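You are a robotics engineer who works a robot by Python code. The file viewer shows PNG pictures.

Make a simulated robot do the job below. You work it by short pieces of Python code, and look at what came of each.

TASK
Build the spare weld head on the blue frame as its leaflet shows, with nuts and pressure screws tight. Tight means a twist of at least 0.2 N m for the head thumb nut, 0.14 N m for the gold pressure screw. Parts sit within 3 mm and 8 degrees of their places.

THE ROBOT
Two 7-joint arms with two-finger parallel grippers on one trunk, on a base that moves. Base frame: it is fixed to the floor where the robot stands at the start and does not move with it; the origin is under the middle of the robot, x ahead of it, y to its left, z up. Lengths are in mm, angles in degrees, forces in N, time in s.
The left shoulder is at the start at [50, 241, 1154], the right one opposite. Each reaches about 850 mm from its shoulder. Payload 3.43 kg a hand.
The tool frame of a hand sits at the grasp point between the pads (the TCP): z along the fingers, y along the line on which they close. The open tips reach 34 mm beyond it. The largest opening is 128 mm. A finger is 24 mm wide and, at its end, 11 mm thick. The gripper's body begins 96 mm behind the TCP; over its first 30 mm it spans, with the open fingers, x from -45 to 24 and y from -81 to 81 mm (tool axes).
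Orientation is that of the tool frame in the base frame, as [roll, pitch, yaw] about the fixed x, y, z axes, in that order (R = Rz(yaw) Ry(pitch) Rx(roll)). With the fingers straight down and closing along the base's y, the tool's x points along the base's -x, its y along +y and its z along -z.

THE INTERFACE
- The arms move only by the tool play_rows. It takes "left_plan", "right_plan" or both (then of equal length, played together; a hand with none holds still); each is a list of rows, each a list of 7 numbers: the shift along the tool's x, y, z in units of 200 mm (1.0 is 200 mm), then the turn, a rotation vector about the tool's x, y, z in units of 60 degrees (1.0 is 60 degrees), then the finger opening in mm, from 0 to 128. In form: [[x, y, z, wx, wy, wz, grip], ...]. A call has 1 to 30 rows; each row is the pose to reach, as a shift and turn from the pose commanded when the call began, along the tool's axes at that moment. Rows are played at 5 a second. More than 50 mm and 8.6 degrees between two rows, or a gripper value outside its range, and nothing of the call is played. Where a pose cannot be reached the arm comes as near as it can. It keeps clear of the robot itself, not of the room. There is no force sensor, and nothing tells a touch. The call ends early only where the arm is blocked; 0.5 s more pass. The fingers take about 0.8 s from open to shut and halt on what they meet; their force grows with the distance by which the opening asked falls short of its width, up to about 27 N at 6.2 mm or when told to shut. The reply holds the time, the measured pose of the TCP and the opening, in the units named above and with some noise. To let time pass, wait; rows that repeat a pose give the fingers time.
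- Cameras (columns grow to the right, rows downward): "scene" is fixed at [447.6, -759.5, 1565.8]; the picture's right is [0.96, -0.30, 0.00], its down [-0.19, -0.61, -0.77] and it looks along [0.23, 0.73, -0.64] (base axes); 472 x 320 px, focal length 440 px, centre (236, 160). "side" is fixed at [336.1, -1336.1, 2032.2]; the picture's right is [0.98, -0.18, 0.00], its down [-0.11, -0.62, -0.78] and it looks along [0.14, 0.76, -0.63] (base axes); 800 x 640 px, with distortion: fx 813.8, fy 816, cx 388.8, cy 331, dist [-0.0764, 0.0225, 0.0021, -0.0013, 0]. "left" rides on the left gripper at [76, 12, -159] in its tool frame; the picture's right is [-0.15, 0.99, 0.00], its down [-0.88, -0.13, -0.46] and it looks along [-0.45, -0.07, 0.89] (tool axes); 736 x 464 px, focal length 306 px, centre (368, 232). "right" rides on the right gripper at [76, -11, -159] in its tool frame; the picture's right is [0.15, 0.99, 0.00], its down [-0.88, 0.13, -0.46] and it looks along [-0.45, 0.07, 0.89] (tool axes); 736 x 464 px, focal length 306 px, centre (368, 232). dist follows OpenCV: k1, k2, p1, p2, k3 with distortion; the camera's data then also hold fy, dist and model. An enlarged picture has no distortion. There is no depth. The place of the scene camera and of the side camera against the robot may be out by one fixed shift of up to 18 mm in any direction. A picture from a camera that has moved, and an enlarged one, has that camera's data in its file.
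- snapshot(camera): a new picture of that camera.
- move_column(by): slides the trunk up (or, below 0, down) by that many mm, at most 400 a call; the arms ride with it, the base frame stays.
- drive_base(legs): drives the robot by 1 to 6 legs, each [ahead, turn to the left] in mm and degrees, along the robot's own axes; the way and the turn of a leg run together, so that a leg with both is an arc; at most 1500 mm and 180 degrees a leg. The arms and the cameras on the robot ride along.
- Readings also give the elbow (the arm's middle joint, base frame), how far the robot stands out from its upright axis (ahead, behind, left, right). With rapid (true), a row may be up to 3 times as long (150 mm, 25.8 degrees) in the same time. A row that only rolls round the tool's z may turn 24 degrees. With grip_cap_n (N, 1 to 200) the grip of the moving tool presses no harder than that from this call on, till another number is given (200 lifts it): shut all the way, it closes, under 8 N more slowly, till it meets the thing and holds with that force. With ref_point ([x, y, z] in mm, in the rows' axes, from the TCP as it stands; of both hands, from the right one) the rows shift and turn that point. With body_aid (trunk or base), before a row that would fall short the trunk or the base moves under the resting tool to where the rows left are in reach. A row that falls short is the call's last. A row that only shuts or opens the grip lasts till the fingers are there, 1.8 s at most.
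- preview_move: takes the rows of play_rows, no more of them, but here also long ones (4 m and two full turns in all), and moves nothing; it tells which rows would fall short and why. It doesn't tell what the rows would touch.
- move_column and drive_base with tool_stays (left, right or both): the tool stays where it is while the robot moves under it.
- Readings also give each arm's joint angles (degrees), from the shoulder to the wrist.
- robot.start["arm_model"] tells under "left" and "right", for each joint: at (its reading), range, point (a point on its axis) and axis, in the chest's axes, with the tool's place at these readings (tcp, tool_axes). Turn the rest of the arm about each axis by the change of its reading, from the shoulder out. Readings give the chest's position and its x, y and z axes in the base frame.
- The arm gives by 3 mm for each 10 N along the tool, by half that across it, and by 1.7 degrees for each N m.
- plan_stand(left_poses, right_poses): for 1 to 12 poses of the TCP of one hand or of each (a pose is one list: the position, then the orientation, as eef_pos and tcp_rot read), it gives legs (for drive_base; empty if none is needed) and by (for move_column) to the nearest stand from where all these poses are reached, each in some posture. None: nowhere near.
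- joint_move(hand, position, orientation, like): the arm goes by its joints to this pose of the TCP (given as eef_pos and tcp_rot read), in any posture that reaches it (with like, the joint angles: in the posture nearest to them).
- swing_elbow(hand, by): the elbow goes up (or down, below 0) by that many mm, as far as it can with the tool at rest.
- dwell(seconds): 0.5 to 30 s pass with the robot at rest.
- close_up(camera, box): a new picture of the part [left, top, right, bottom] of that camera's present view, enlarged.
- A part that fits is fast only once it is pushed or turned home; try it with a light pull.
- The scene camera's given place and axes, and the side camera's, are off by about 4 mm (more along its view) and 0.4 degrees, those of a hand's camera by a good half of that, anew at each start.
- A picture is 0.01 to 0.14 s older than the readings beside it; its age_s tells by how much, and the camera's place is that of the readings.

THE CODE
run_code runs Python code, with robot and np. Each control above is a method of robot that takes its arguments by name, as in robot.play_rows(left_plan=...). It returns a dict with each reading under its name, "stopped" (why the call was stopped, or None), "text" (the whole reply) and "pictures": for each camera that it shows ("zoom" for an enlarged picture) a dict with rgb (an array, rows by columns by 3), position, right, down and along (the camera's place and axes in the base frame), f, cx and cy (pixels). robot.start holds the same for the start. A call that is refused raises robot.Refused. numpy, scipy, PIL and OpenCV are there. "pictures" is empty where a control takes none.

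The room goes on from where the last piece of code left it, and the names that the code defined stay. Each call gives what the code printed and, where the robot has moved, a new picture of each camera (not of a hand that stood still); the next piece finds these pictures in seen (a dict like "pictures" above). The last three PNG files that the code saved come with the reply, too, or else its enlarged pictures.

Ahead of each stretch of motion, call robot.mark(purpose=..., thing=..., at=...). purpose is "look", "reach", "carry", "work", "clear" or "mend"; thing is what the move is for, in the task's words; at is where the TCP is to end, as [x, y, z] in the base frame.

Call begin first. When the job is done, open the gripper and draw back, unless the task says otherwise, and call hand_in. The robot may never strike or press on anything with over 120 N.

Request:
begin()

```text
The code runs in /workdir/runs/start0.
time: 0.0
left_eef_pos: [465.8, 202.7, 1077.4]
left_tcp_rot: [180.0, 0.0, -179.9]
left_gripper_width: 127.9
left_joint angles: [97.8, 39.4, -71.6, 93.6, 98.1, -112.8, 56.8]
left_elbow: [297.3, 424.7, 1195.0]
right_eef_pos: [340.6, -148.9, 1114.1]
right_tcp_rot: [180.0, 0.0, 180.0]
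right_gripper_width: 127.9
right_joint angles: [101.8, 37.4, -63.8, 114.6, -65.5, 115.2, -94.9]
right_elbow: [300.2, -416.3, 1214.9]
trunk travel left (down, up): [-325.0, 76.0]
robot x, y, heading: [1.6, 2.9, -0.2]
stands out: [513.0, 280.0, 494.0, 484.0]
chest position: [-0.3, 1.2, 1153.6]
chest axes: [[1.0, 0.0, 0.0], [0.0, 1.0, 0.0], [0.0, 0.0, 1.0]]
at 0 s; pictures: scene, right, left, side
```

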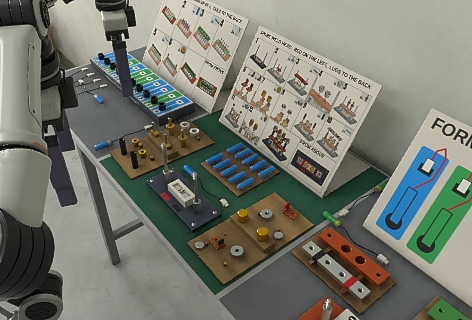

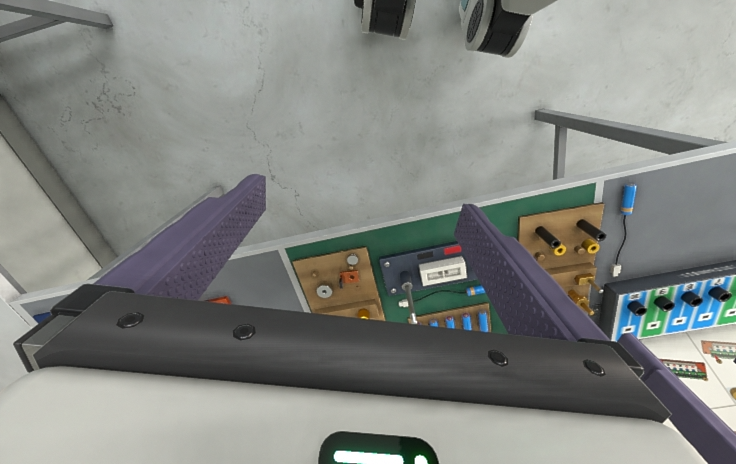

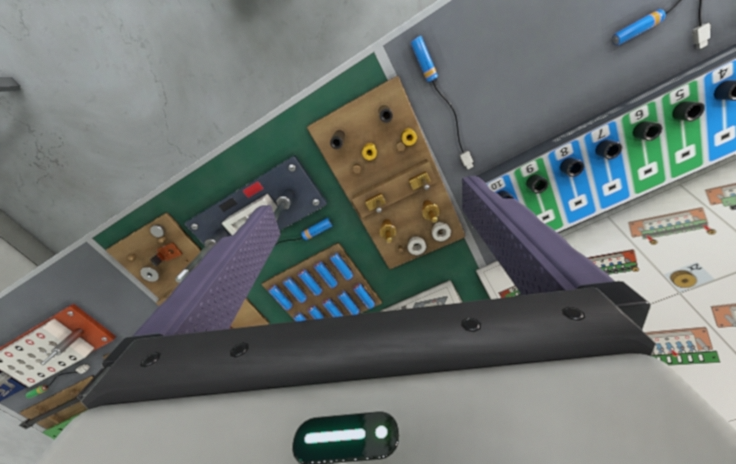

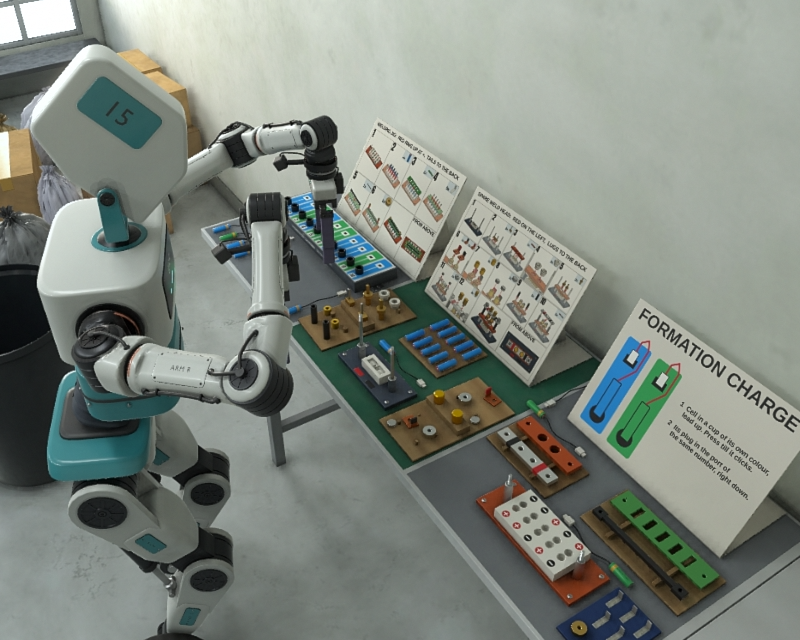

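```python
from PIL import Image
import cv2
def save(p,name,scale=1):
    im=Image.fromarray(np.asarray(p['rgb']).astype('uint8'))
    if scale!=1: im=im.resize((int(im.width*scale),int(im.height*scale)),Image.LANCZOS)
    im.save(name)
r=robot.close_up(camera='side',box=[420,180,610,390]); print(r['text']); print({k:(v if k!='rgb' else v.shape) for k,v in r['pictures']['zoom'].items()})
save(r['pictures']['zoom'],'a.png')
r=robot.close_up(camera='scene',box=[215,20,395,200]); save(r['pictures']['zoom'],'b.png')
print({k:(v if k!='rgb' else v.shape) for k,v in r['pictures']['zoom'].items()})
print(robot.start.keys())
```

```text
3.03 times; it has an f, cx and cy of its own
{'position': array([  336.1, -1336.1,  2032.2]), 'right': array([ 0.9835, -0.1807,  0.    ]), 'down': array([-0.1141, -0.6209, -0.7756]), 'along': array([ 0.1402,  0.7628, -0.6313]), 'f': 2464.8, 'cx': 14.2, 'cy': 460.9, 'age_s': 0.046, 'rgb': (640, 800, 3)}
{'position': array([ 447.6, -759.5, 1565.8]), 'right': array([ 0.9552, -0.2959,  0.    ]), 'down': array([-0.1896, -0.612 , -0.7678]), 'along': array([ 0.2272,  0.7334, -0.6407]), 'f': 781.5, 'cx': 113.3, 'cy': 248.9, 'age_s': 0.032, 'rgb': (320, 472, 3)}
dict_keys(['stopped', 'text', 'time', 'left_eef_pos', 'left_tcp_rot', 'left_gripper_width', 'left_joint angles', 'left_elbow', 'right_eef_pos', 'right_tcp_rot', 'right_gripper_width', 'right_joint angles', 'right_elbow', 'trunk travel left (down, up)', 'robot x, y, heading', 'stands out', 'chest position', 'chest axes', 'pictures', 'arm_model'])
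at 0 s; pictures: a.png, b.png
```

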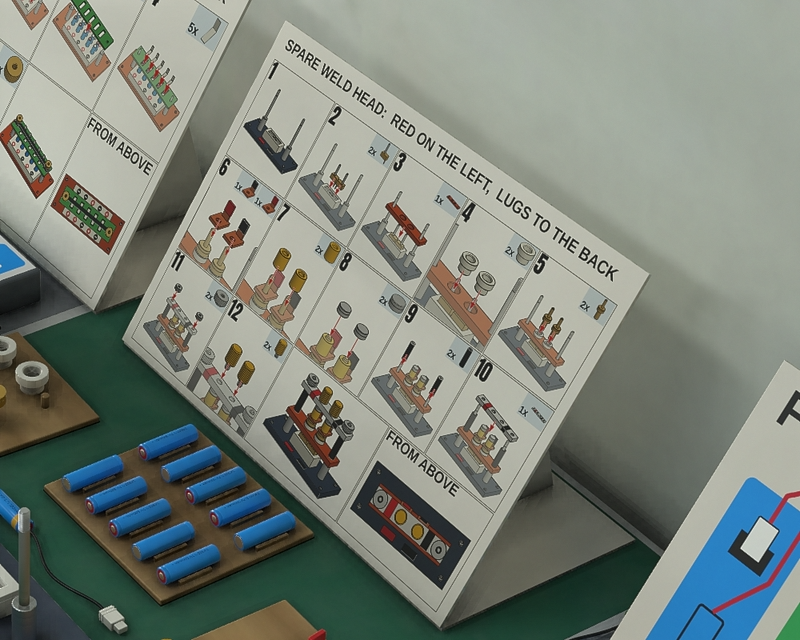

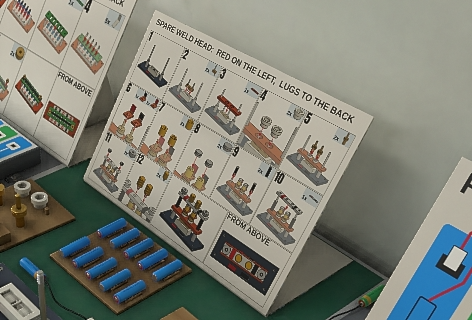

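```python
def zoom(cam,box):
    r=robot.close_up(camera=cam,box=box); return r['pictures']['zoom']
def ray(p,u,v):
    d=p['along']+p['right']*(u-p['cx'])/p['f']+p['down']*(v-p['cy'])/p['f']
    return d/np.linalg.norm(d)
def proj(p,X):
    X=np.asarray(X,float); d=X-p['position']
    z=d@p['along']
    return np.stack([p['cx']+p['f']*(d@p['right'])/z, p['cy']+p['f']*(d@p['down'])/z],-1)
z0=zoom('side',[420,180,610,390])
# leaflet corners in z0
cor=np.array([[286,21],[650,275],[441,629],[123,341]],float)
tiles=[zoom('side',b) for b in ([425,182,558,289],[490,200,623,307],[420,250,553,357],[470,280,603,387],[480,240,613,347])]
W,H=2400,1700
dst=np.array([[0,0],[W,0],[W,H],[0,H]],np.float32)
acc=np.zeros((H,W,3));wt=np.zeros((H,W,1))
for t in tiles:
    c=np.array([proj(t,z0['position']+ray(z0,*q)*1000) for q in cor],np.float32)
    M=cv2.getPerspectiveTransform(c,dst)
    im=cv2.warpPerspective(t['rgb'],M,(W,H),flags=cv2.INTER_CUBIC)
    m=cv2.warpPerspective(np.ones(t['rgb'].shape[:2],np.float32),M,(W,H))>0.999
    acc+=im*m[...,None];wt+=m[...,None]
    print(t['f'])
leaf=(acc/np.maximum(wt,1)).astype('uint8')
Image.fromarray(leaf[:700]).save('a.png');Image.fromarray(leaf[600:1200]).save('b.png');Image.fromarray(leaf[1100:]).save('c.png')
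```

```text
4827.5
4815.3
4858.5
4843.0
4830.6
at 0 s; pictures: none, as the robot has not moved
```

View /workdir/runs/start0/a.png

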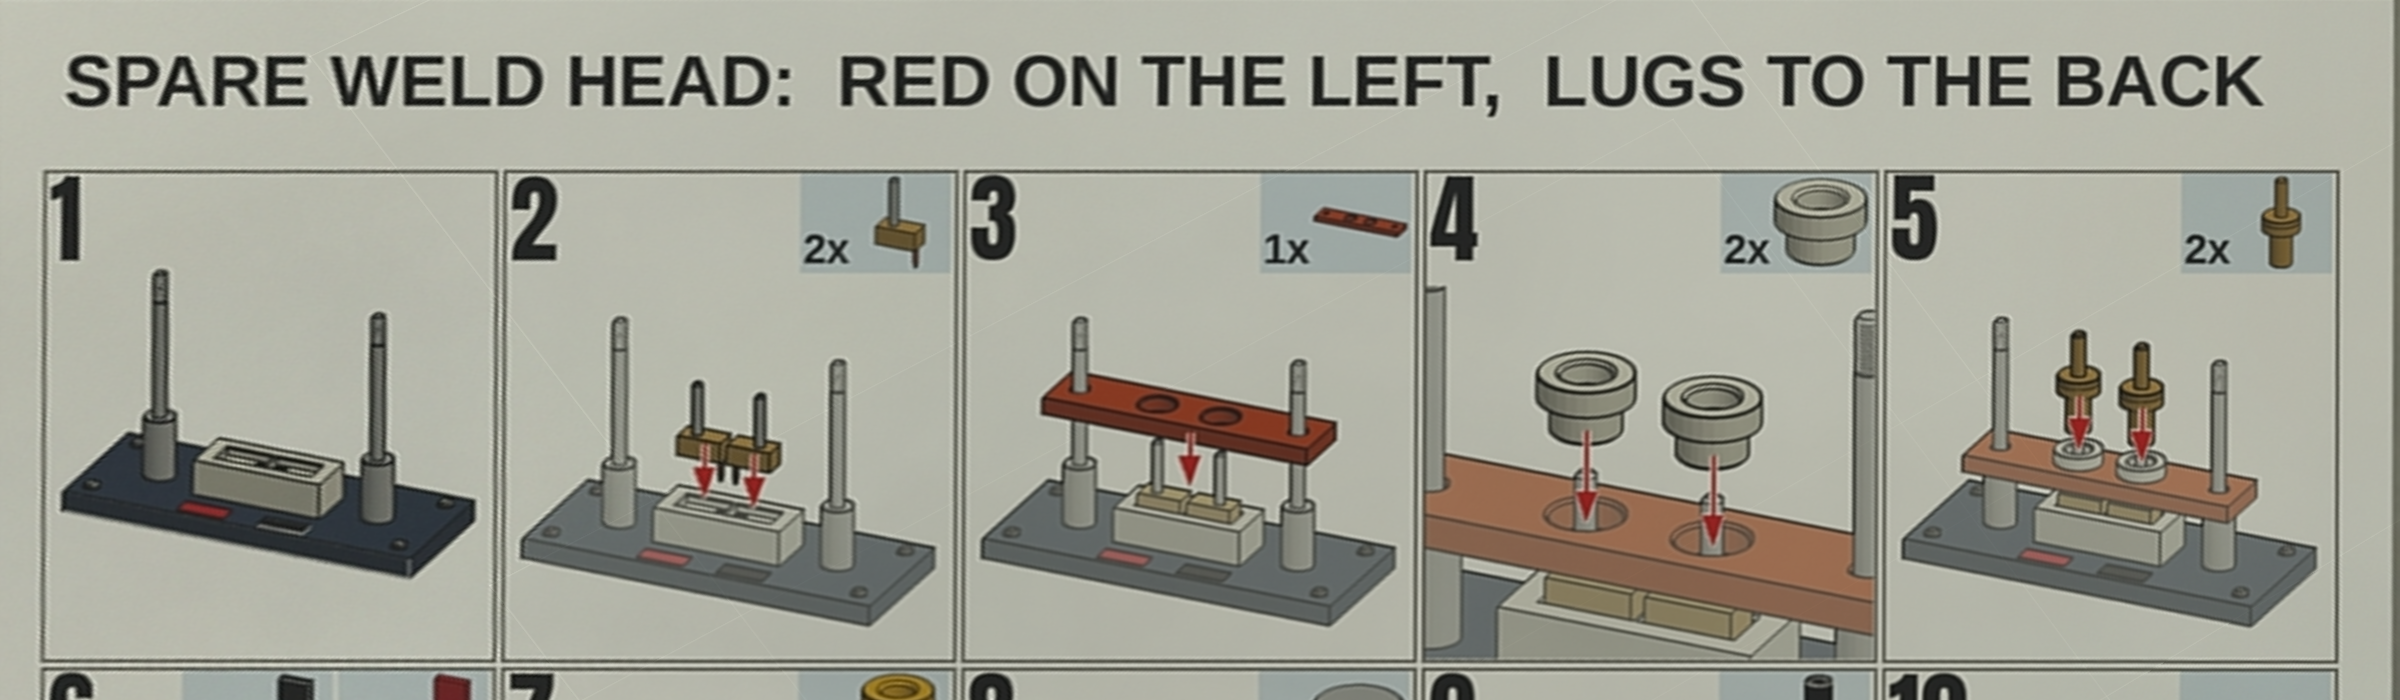

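View /workdir/runs/start0/b.png

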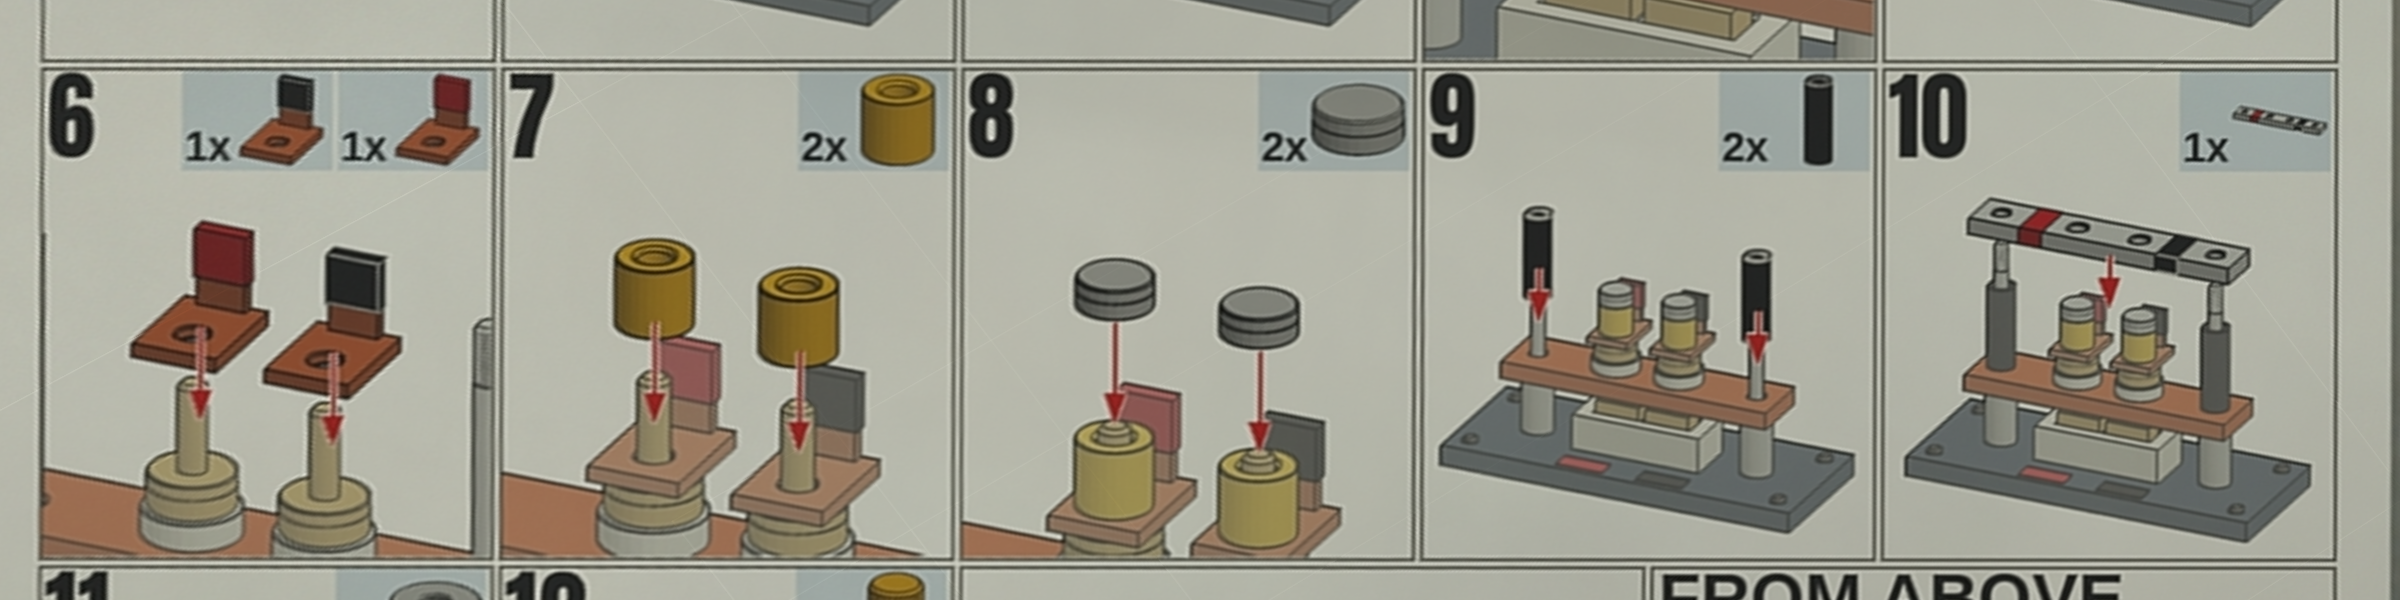

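View /workdir/runs/start0/c.png

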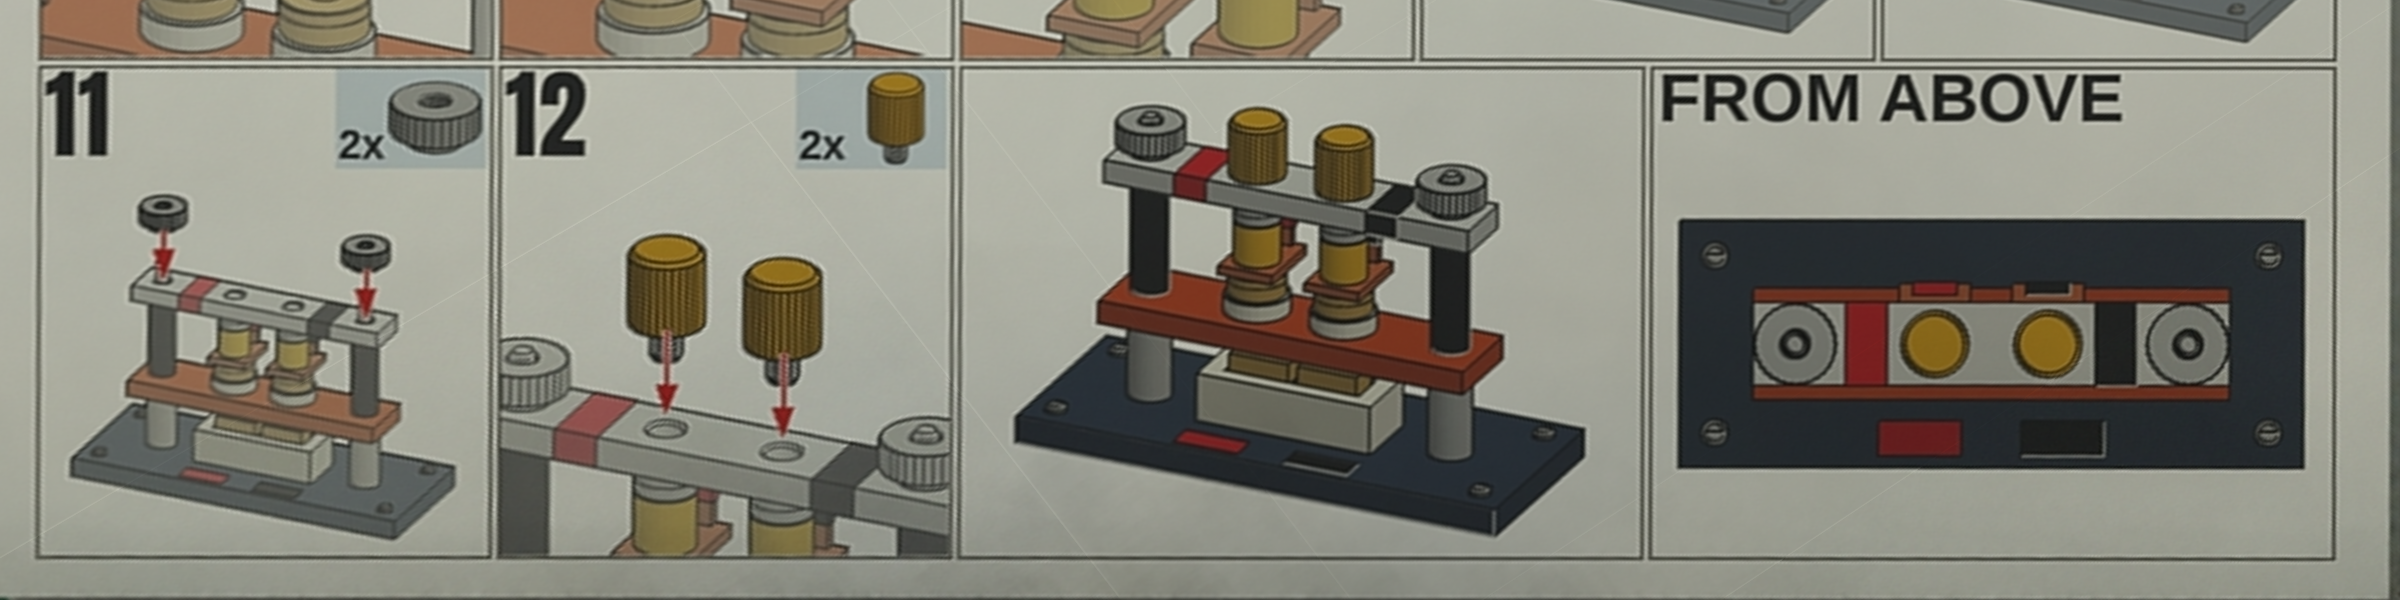

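```python
S1=zoom('side',[290,270,423,377]);save(S1,'s1.png')
S2=zoom('side',[320,310,453,417]);save(S2,'s2.png')
S3=zoom('side',[380,365,520,475]);save(S3,'s3.png')
S4=zoom('side',[470,400,603,507]);save(S4,'s4.png')
```

```text
at 0 s; pictures: s2.png, s3.png, s4.png
```

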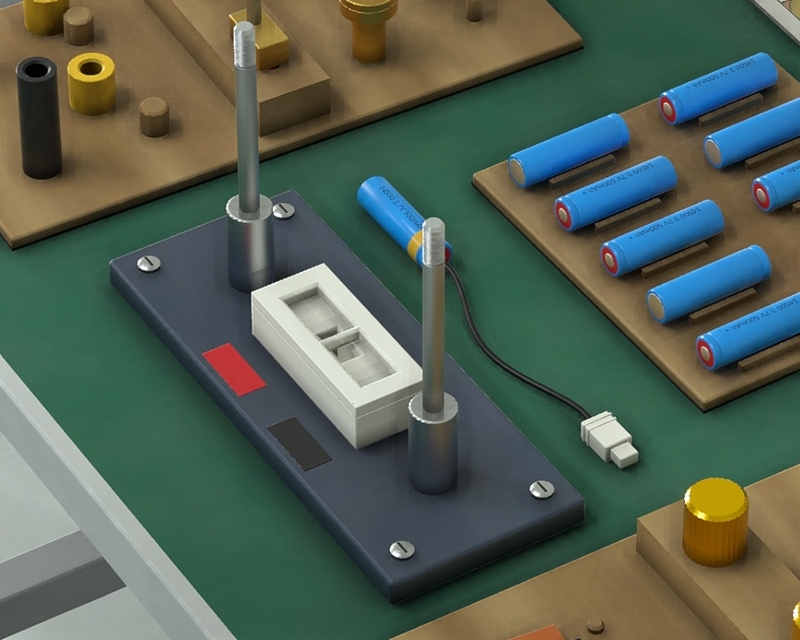

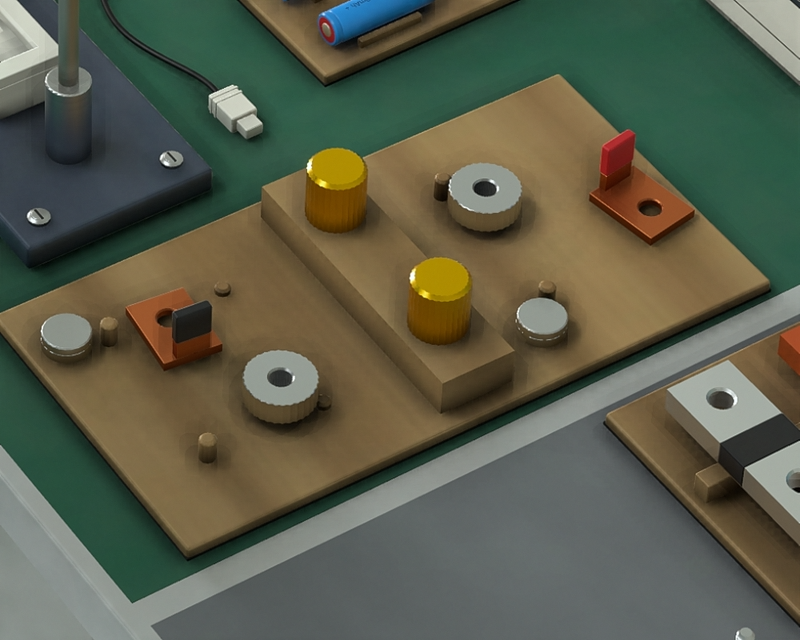

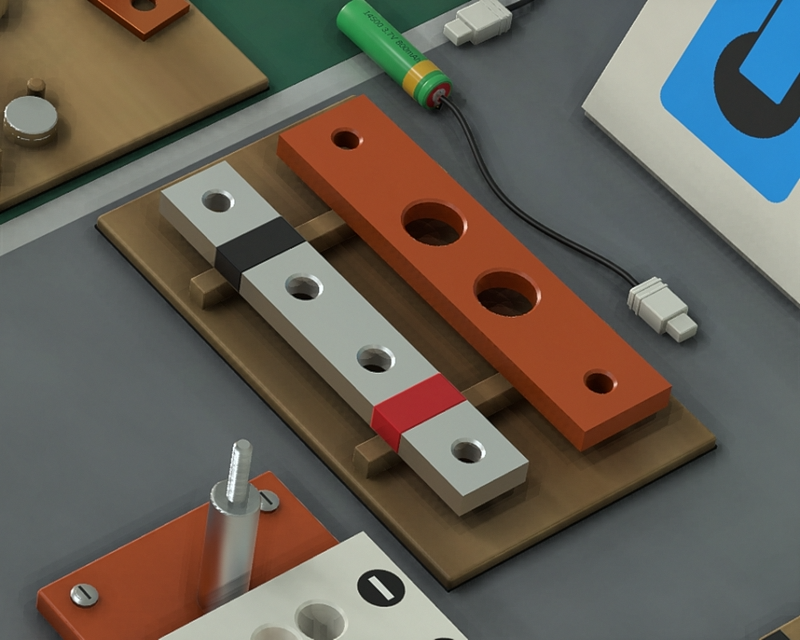

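View /workdir/runs/start0/s1.png

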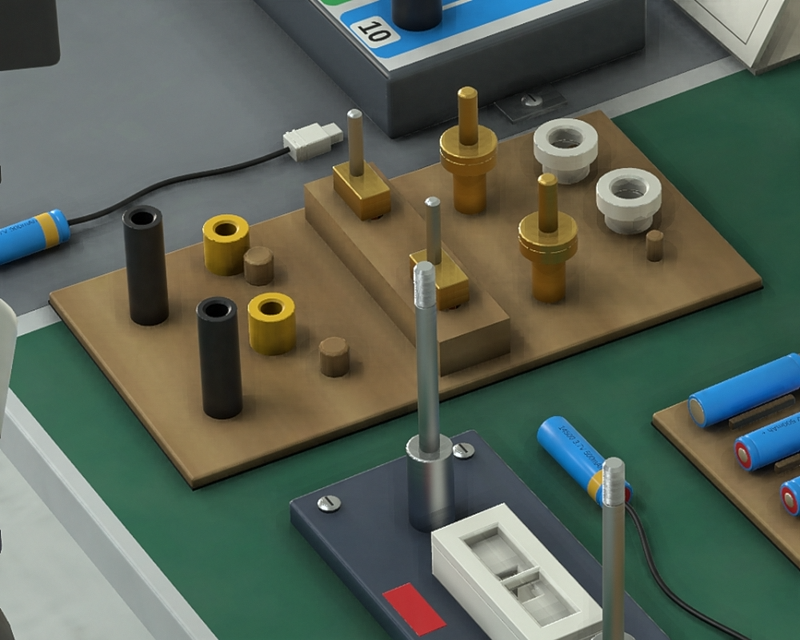

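```python
C1=zoom('scene',[105,110,223,190]);save(C1,'c1.png',2)
C2=zoom('scene',[130,150,248,230]);save(C2,'c2.png',2)
C3=zoom('scene',[180,185,320,280]);save(C3,'c3.png',2)
C4=zoom('scene',[285,220,403,300]);save(C4,'c4.png',2)
L1=zoom('left',[290,70,490,280]);save(L1,'l1.png',1.5)
L2=zoom('left',[170,140,350,270]);save(L2,'l2.png',1.5)
R1=zoom('right',[280,220,500,340]);save(R1,'r1.png',1.5)
R2=zoom('right',[490,190,640,330]);save(R2,'r2.png',1.5)
for k in seen if 'seen' in globals() else []: print(k)
for k,p in robot.start['pictures'].items(): print(k,{a:b for a,b in p.items() if a!='rgb'})
print(robot.start['arm_model'])
```

```text
scene
right
left
side
scene {'position': array([ 447.6, -759.5, 1565.8]), 'right': array([ 0.9552, -0.2959,  0.    ]), 'down': array([-0.1896, -0.612 , -0.7678]), 'along': array([ 0.2272,  0.7334, -0.6407]), 'f': 439.6, 'cx': 236.0, 'cy': 160.0, 'age_s': 0.032}
right {'position': array([ 263.1, -160.7, 1273.2]), 'right': array([-0.1464,  0.9893,  0.0012]), 'down': array([0.881 , 0.1298, 0.455 ]), 'along': array([ 0.45  ,  0.0676, -0.8905]), 'f': 305.8, 'cx': 368.0, 'cy': 232.0, 'age_s': 0.02}
left {'position': array([ 389.4,  215.3, 1237.7]), 'right': array([ 0.1458,  0.9893, -0.0016]), 'down': array([ 0.8813, -0.1292,  0.4546]), 'along': array([ 0.4496, -0.0677, -0.8907]), 'f': 305.8, 'cx': 368.0, 'cy': 232.0, 'age_s': 0.034}
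side {'position': array([  336.1, -1336.1,  2032.2]), 'right': array([ 0.9835, -0.1807,  0.    ]), 'down': array([-0.1141, -0.6209, -0.7756]), 'along': array([ 0.1402,  0.7628, -0.6313]), 'f': 813.8, 'cx': 388.8, 'cy': 331.0, 'fy': 816.0, 'dist': array([-0.0764,  0.0225,  0.0021, -0.0013,  0.    ]), 'model': 'radial', 'age_s': 0.046}
{'left': {'at': [97.85, 39.44, -71.56, 93.58, 98.14, -112.83, 56.85], 'range': [[-66.0, 170.0], [-23.0, 147.0], [-147.0, 147.0], [2.0, 144.0], [-164.0, 164.0], [-115.0, 115.0], [-172.0, 172.0]], 'point': [[50.0, 176.8, 0.0], [50.0, 241.2, 0.0], [121.1, 300.2, 9.8], [298.2, 423.4, 40.6], [362.7, 361.2, 80.5], [465.7, 204.0, 159.7], [465.7, 203.9, 104.7]], 'axis': [[0.0, -1.0, 0.0], [-0.1365, 0.0, 0.9906], [-0.765, -0.6353, -0.1054], [0.3286, -0.2443, -0.9123], [-0.505, 0.7708, -0.3883], [-0.8366, -0.5479, 0.0005], [0.0002, 0.0006, 1.0]], 'slides': [False, False, False, False, False, False, False], 'tcp': [465.6, 203.8, -76.3], 'tool_axes': [[-1.0, -0.0012, 0.0002], [-0.0012, 1.0, -0.0006], [-0.0002, -0.0006, -1.0]]}, 'right': {'at': [101.84, 37.4, -63.85, 114.61, -65.51, 115.16, -94.95], 'range': [[-66.0, 170.0], [-23.0, 147.0], [-147.0, 147.0], [2.0, 144.0], [-164.0, 164.0], [-115.0, 115.0], [-172.0, 172.0]], 'point': [[50.0, -176.7, 0.0], [50.0, -241.1, 0.0], [122.3, -297.6, 15.2], [299.9, -415.2, 61.4], [325.3, -333.8, 109.8], [341.5, -149.9, 196.7], [341.4, -149.9, 141.7]], 'axis': [[0.0, -1.0, 0.0], [0.2051, 0.0, -0.9787], [0.7775, -0.6074, 0.1629], [-0.4461, -0.3501, 0.8236], [0.0791, 0.9013, 0.426], [-0.9962, 0.0872, 0.0006], [-0.0006, 0.0009, -1.0]], 'slides': [False, False, False, False, False, False, False], 'tcp': [341.3, -149.7, -39.3], 'tool_axes': [[-1.0, 0.001, 0.0006], [0.001, 1.0, 0.0009], [-0.0006, 0.0009, -1.0]]}}
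at 0 s; pictures: l2.png, r1.png, r2.png
```

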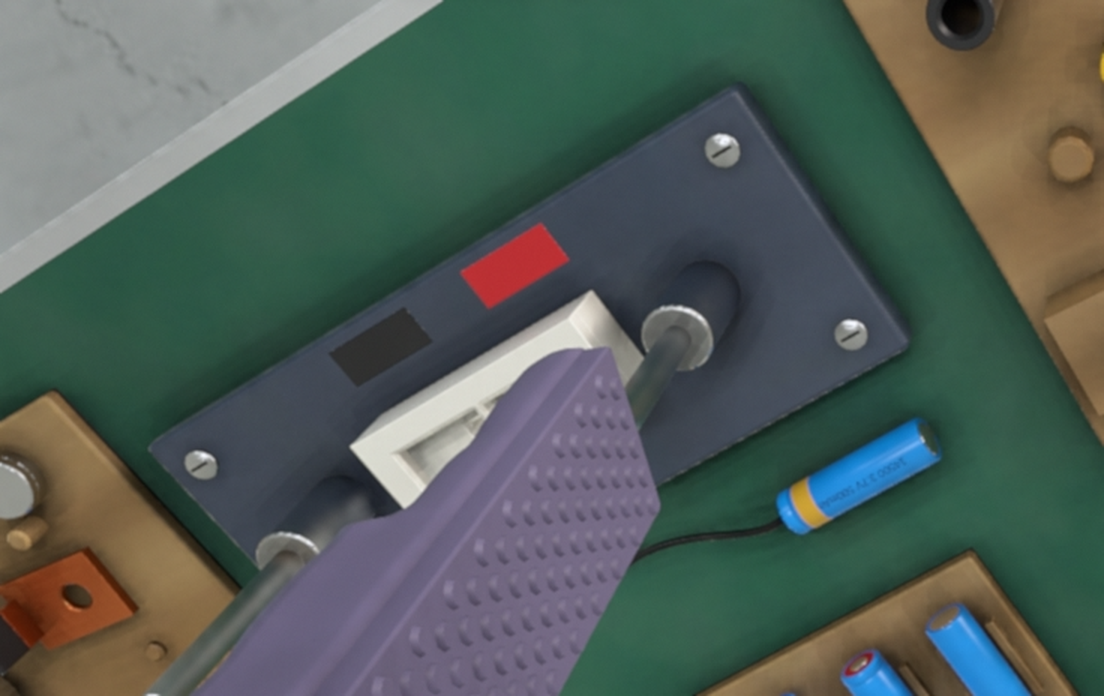

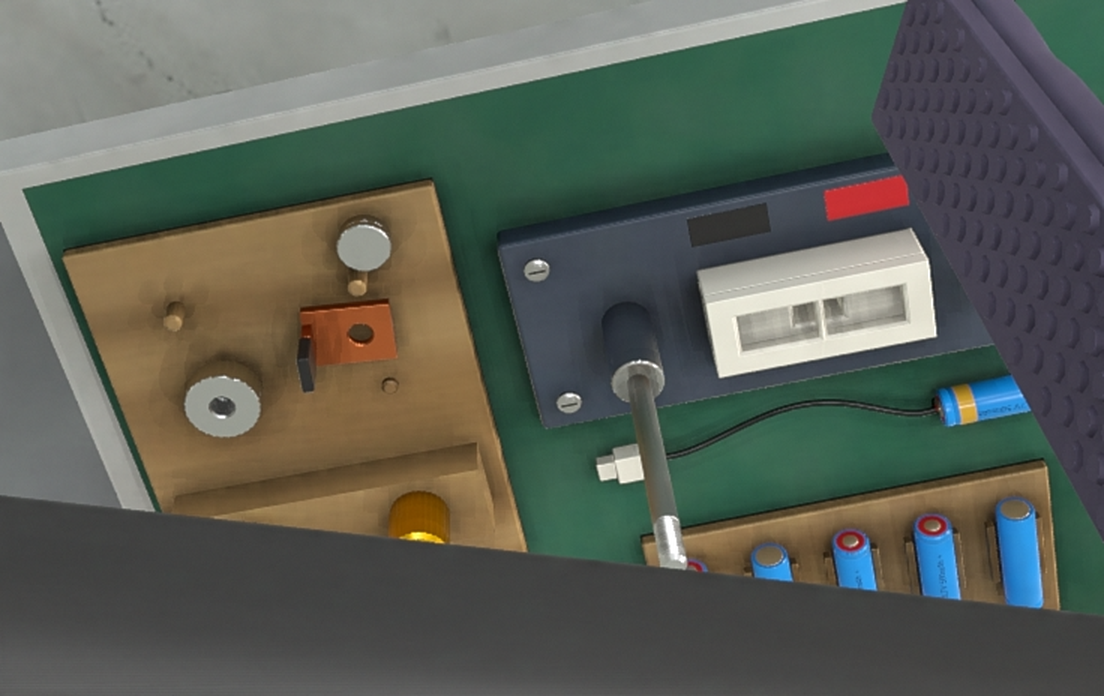

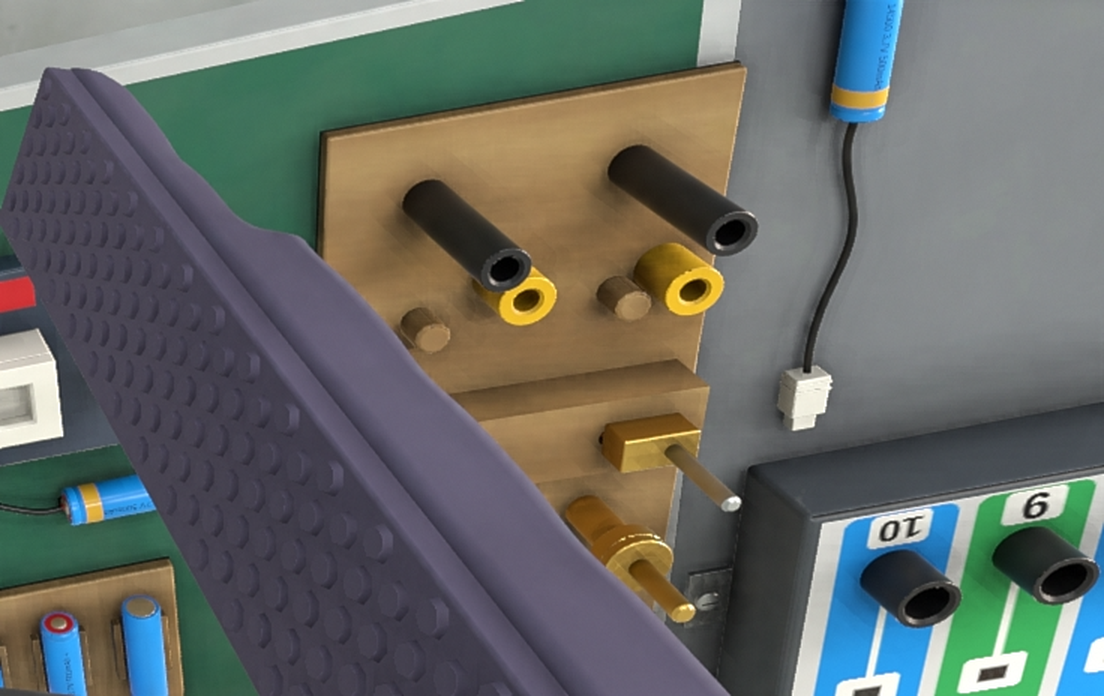

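View /workdir/runs/start0/l1.png

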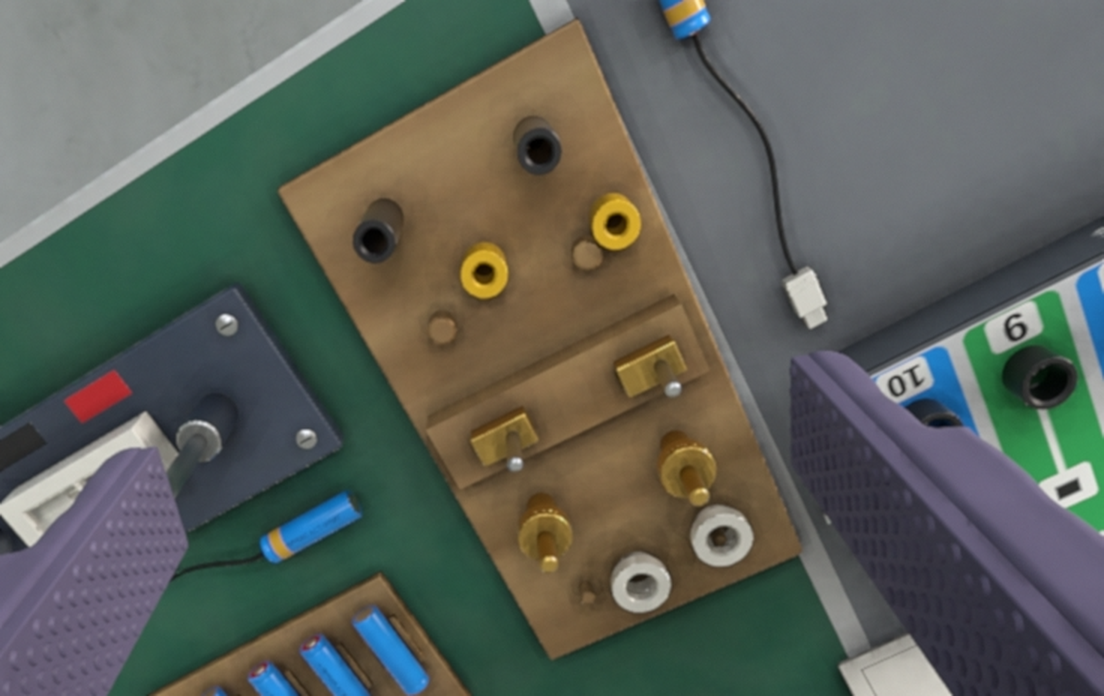

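View /workdir/runs/start0/c1.png

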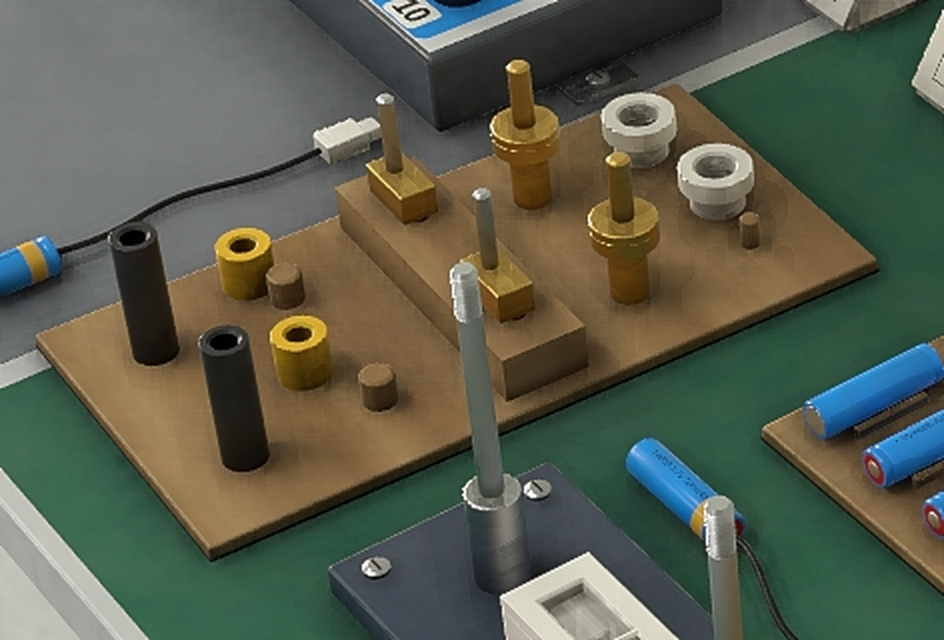

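View /workdir/runs/start0/c2.png

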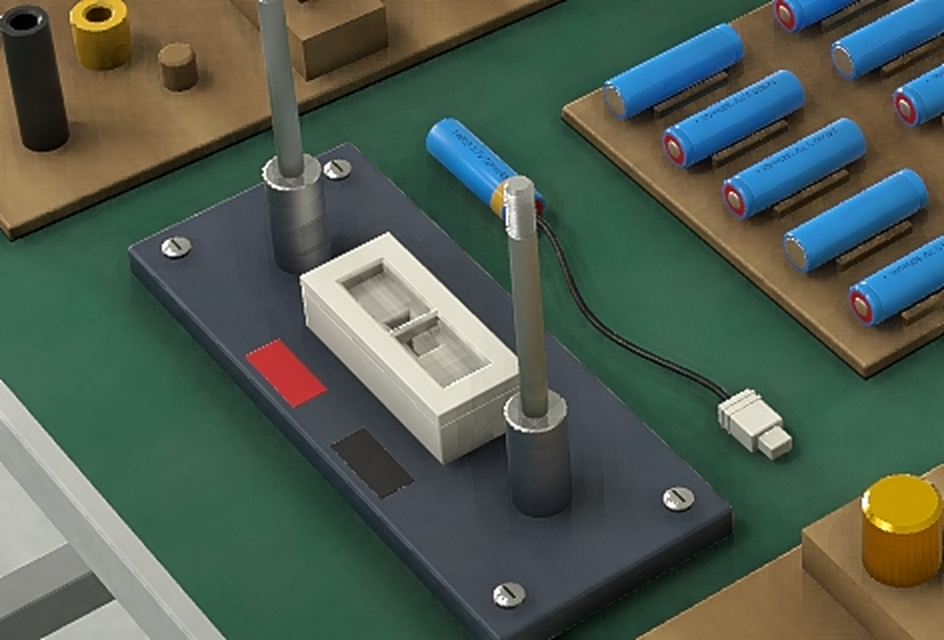

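View /workdir/runs/start0/c3.png

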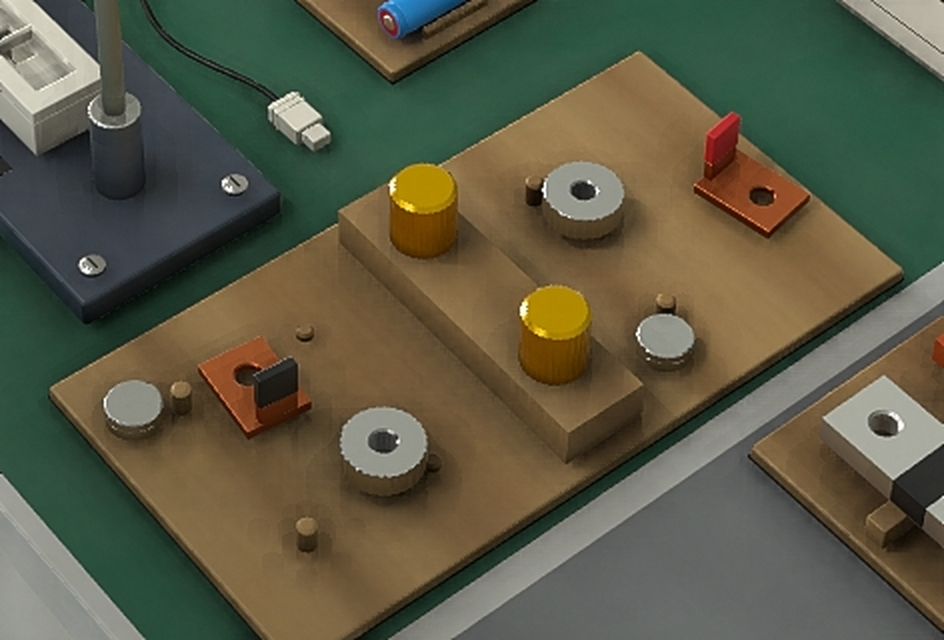

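View /workdir/runs/start0/c4.png

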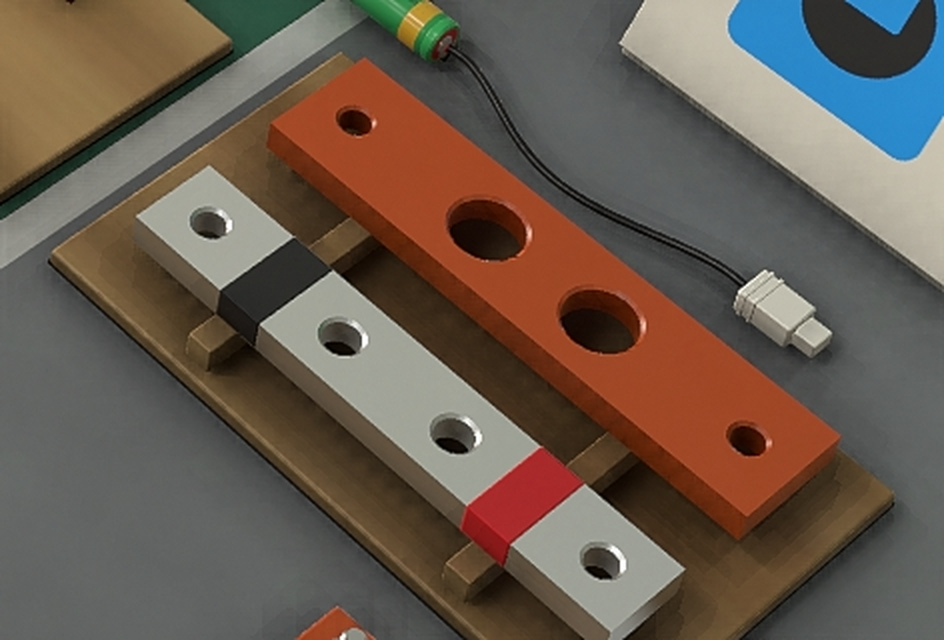

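```python
np.set_printoptions(precision=2,suppress=True,linewidth=160)
for i in range(4):
    r=robot.snapshot(camera='left'); p=r['pictures']['left']
    print(list(r.keys()) if i==0 else '', p['position'],p['along']*100,p['right']*100, r.get('left_eef_pos'))
print(r['text'])
for p in (L1,L2,R1,R2): print(p['position'],p['along']*100,p['f'])
import inspect
print([m for m in dir(robot) if not m.startswith('_')])
```

```text
['stopped', 'text', 'taken', 'pictures'] [ 389.4  215.3 1237.7] [ 44.96  -6.77 -89.07] [14.58 98.93 -0.16] None
 [ 389.4  215.3 1237.7] [ 44.96  -6.77 -89.07] [14.58 98.93 -0.16] None
 [ 389.4  215.3 1237.7] [ 44.96  -6.77 -89.07] [14.58 98.93 -0.16] None
 [ 389.4  215.3 1237.7] [ 44.96  -6.77 -89.07] [14.58 98.93 -0.16] None
taken
[ 389.4  215.3 1237.7] [ 44.96  -6.77 -89.07] 675.7
[ 389.4  215.3 1237.7] [ 44.96  -6.77 -89.07] 1091.5
[ 263.1 -160.7 1273.2] [ 45.     6.76 -89.05] 1023.1
[ 263.1 -160.7 1273.2] [ 45.     6.76 -89.05] 1013.6
['Refused', 'start']
at 0 s; pictures: none, as the robot has not moved
```

```python
from scipy.spatial.transform import Rotation as Rot
from scipy.optimize import least_squares
OBS=[]  # (name, camname, pic, u, v)
def add(cam,p,s,**kw):
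    for k,(u,v) in kw.items(): OBS.append((k,cam,p,u/s,v/s))
add('side',S2,1,sFL=(149,263),sBL=(284,210),sBR=(542,489),sFR=(402,549),PL=(245,26),PR=(434,222),rFL=(203,354),rBL=(229,343),rBR=(266,384),rFR=(240,396),kFL=(267,428),kBL=(294,417),kBR=(331,459),kFR=(305,471),
    wFL=(251,292),wBL=(324,264),wFR=(355,408),shL=(250,207),shR=(433,407))
add('scene',C2,2,sFL=(176,246),sBL=(337,168),sBR=(679,498),sFR=(509,594),PR=(518,184),rFL=(247,354),rBL=(279,339),rBR=(327,390),rFR=(295,407),kFL=(332,445),kBL=(364,428),kBR=(414,482),kFR=(382,499),
    wFL=(300,274),wBL=(389,232),wFR=(439,416),shL=(292,172),shR=(536,410))
add('left',L2,1.5,sFL=(722,150),sBL=(851,334),sFR=(201,465),rFL=(543,224),rBL=(569,260),rBR=(488,308),rFR=(460,271),kFL=(406,309),kBL=(432,342),kBR=(357,386),kFR=(330,353),shL=(677,338),wFR=(351,446))
add('right',R1,1.5,sFR=(537,270),sBR=(569,402),rFR=(824,191),rBR=(828,220),rFL=(906,177),kFR=(688,218),kBR=(693,247),kBL=(771,232),kFL=(767,204),shR=(638,382),wFR=(704,304),wFL=(928,261),wBL=(937,335),wBR=(719,378),
    capA=(364,246),nutA=(222,406),lugK=(361,333),t2FL=(432,183),t2FR=(64,254))
add('side',S1,1,slA=(142,216),slB=(217,308),spA=(226,228),spB=(271,307),elA=(355,114),elB=(432,202),plA=(467,92),plB=(547,179),buA=(566,137),buB=(629,187),t1FL=(50,292),t1FR=(193,482),t1BR=(763,281),t1BL=(598,111))
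add('scene',C1,2,PL=(463,268),slA=(133,238),slB=(224,341),spA=(243,243),spB=(299,332),elA=(385,99),elB=(481,194),plA=(518,66),plB=(618,159),buA=(639,114),buB=(716,166),t1FL=(37,337),t1FR=(213,551),t1BR=(878,262),t1BL=(677,85))
add('left',L1,1.5,slA=(539,150),slB=(375,241),spA=(616,223),spB=(484,272),elA=(673,388),elB=(515,463),plA=(699,495),plB=(549,563),buA=(722,536),buB=(640,583),t1FL=(579,21),t1FR=(279,190),t1BR=(553,658),t1BL=(800,553))
add('right',R2,1.5,slA=(733,232),slB=(506,269),spA=(694,289),spB=(527,299),elA=(731,503),plA=(683,612),t1FL=(745,67),t1FR=(327,135))
add('side',S3,1,capA=(66,331),capB=(542,316),nutA=(281,376),nutB=(485,187),scA=(337,167),scB=(440,277),lugK=(169,317),lugR=(650,207),t2FL=(0,313),t2FR=(188,553),t2BR=(771,286),t2BL=(559,74))
add('scene',C3,2,capA=(133,403),capB=(665,336),nutA=(384,440),nutB=(583,189),scA=(423,186),scB=(555,310),lugK=(248,375),lugR=(763,195),t2FL=(50,388),t2BR=(904,271),t2BL=(639,52))
add('side',S4,1,b1=(218,200),b2=(304,286),b3=(376,358),b4=(468,451),p1=(347,138),p2=(434,221),p3=(507,292),p4=(600,382))
add('scene',C4,2,b1=(211,222),b2=(343,336),b3=(456,433),b4=(604,561),p1=(355,121),p2=(489,228),p3=(602,319),p4=(749,438))
CAMS=['side','scene','left','right']
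def camR(p): 
    M=np.stack([p['right'],p['down'],p['along']],1); U,_,Vt=np.linalg.svd(M); return U@Vt
def corr(p,c):
    # c: 6-vector in camera axes: shift mm, rot deg
    R=camR(p); q=dict(p); q['position']=p['position']+R@c[:3]; R2=R@Rot.from_rotvec(np.radians(c[3:6])).as_matrix()
    q['right'],q['down'],q['along']=R2.T
    return q
def tri(rays):
    A=np.zeros((3,3));b=np.zeros(3)
    for o,d in rays:
        M=np.eye(3)-np.outer(d,d);A+=M;b+=M@o
    return np.linalg.solve(A,b)
def BA():
    names=sorted({o[0] for o in OBS if len({(q[1],tuple(q[2]['position'])) for q in OBS if q[0]==o[0]})>1})
    ob=[o for o in OBS if o[0] in names]
    X0=np.array([tri([(o[2]['position'],ray(o[2],o[3],o[4])) for o in ob if o[0]==n]) for n in names])
    idx=np.array([names.index(o[0]) for o in ob]); ci=np.array([CAMS.index(o[1]) for o in ob])
    Rs=np.array([camR(o[2]) for o in ob]);Ps=np.array([o[2]['position'] for o in ob])
    fs=np.array([o[2]['f'] for o in ob]);uv=np.array([[o[3]-o[2]['cx'],o[4]-o[2]['cy']] for o in ob])
    def res(x):
        C=x[:24].reshape(4,6);sh=x[24:27];X=x[27:].reshape(-1,3)
        P=Ps+np.einsum('nij,nj->ni',Rs,C[ci,:3])+(ci<2)[:,None]*sh
        R=Rs@Rot.from_rotvec(np.radians(C[:,3:])).as_matrix()[ci]
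        d=np.einsum('nji,nj->ni',R,X[idx]-P)
        e=(fs[:,None]*d[:,:2]/d[:,2:]-uv)/0.8
        sig=np.array([[3,3,5,.3,.3,.3]]*2+[[1.5,1.5,2,.17,.17,.17]]*2)
        return np.concatenate([e.ravel(),(C/sig).ravel(),sh/9])
    s=least_squares(res,np.concatenate([np.zeros(27),X0.ravel()]),loss='soft_l1',f_scale=2)
    e=res(s.x)[:2*len(ob)].reshape(-1,2)*.8
    return dict(zip(names,s.x[27:].reshape(-1,3))),s.x[:24].reshape(4,6),s.x[24:27],[(o[0],o[1],ee) for o,ee in zip(ob,e)]
PT,CC,SH,E=BA()
print(CC,SH,np.sqrt(np.mean([e[2]**2 for e in E])))
print([e for e in E if np.abs(e[2]).max()>1.6])
for k,v in PT.items(): print(k,v)
```

```text
[[-0.78 -1.9  -1.81 -0.01 -0.13 -0.07]
 [ 0.53  0.87  2.   -0.24  0.05 -0.22]
 [ 0.03 -0.52 -2.13  0.01 -0.02  0.02]
 [-0.46  0.4   2.51  0.03  0.09  0.19]] [-1.33  5.76  6.65] 0.47999384775753345
[('t2FL', 'right', array([0.29, 3.39])), ('buA', 'left', array([0.44, 1.63])), ('buB', 'left', array([0.49, 1.9 ])), ('t1BL', 'left', array([-0.46, -1.74])), ('t2FL', 'side', array([-2.95,  1.36]))]
PL [524.26  70.35 938.87]
PR [570.28 -62.57 948.38]
b1 [ 778.56 -230.95  824.74]
b2 [ 795.56 -275.02  825.08]
b3 [ 809.46 -310.39  825.05]
b4 [ 826.55 -354.29  824.85]
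buA [615.8  295.01 821.93]
buB [635.43 255.63 822.1 ]
capA [ 554.31 -144.37  812.69]
capB [ 729.43 -167.96  812.39]
elA [524.29 270.48 863.93]
elB [546.24 205.93 864.06]
kBL [528.54  -4.05 811.12]
kBR [538.3  -29.68 811.34]
kFL [517.93  -7.98 810.88]
kFR [527.73 -33.79 810.87]
lugK [ 593.83 -140.82  809.17]
lugR [ 785.17 -118.46  811.77]
nutA [ 625.76 -187.71  819.88]
nutB [ 724.12 -102.81  817.94]
p1 [ 832.01 -209.29  823.46]
p2 [ 848.2  -254.91  825.89]
p3 [ 862.66 -289.37  824.42]
p4 [ 880.11 -332.47  823.47]
plA [571.97 278.26 863.04]
plB [594.27 214.16 862.86]
rBL [510.85  41.12 810.95]
rBR [520.94  14.88 811.6 ]
rFL [500.26  37.12 810.87]
rFR [510.08  10.54 811.18]
sBL [543.13 113.05 812.17]
sBR [611.07 -60.7  812.74]
sFL [487.05  90.91 812.32]
sFR [555.13 -82.59 812.86]
scA [ 664.26 -107.59  843.02]
scB [ 687.57 -172.83  844.91]
shL [525.05  76.74 846.44]
shR [573.23 -46.53 846.86]
slA [431.96 230.16 854.1 ]
slB [454.56 165.91 853.97]
spA [467.61 258.35 821.91]
spB [479.27 203.33 821.89]
t1BL [637.38 334.88 804.29]
t1BR [683.16 209.51 801.91]
t1FL [393.68 252.48 802.96]
t1FR [437.63 124.26 802.28]
t2BL [773.64 -30.78 803.16]
t2BR [ 823.09 -155.13  798.9 ]
t2FL [ 532.05 -123.33  804.53]
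t2FR [ 578.73 -250.47  803.16]
wBL [550.16  56.98 831.09]
wFL [520.21  44.48 832.47]
wFR [548.1  -26.15 831.96]
at 0 s; pictures: none, as the robot has not moved
```

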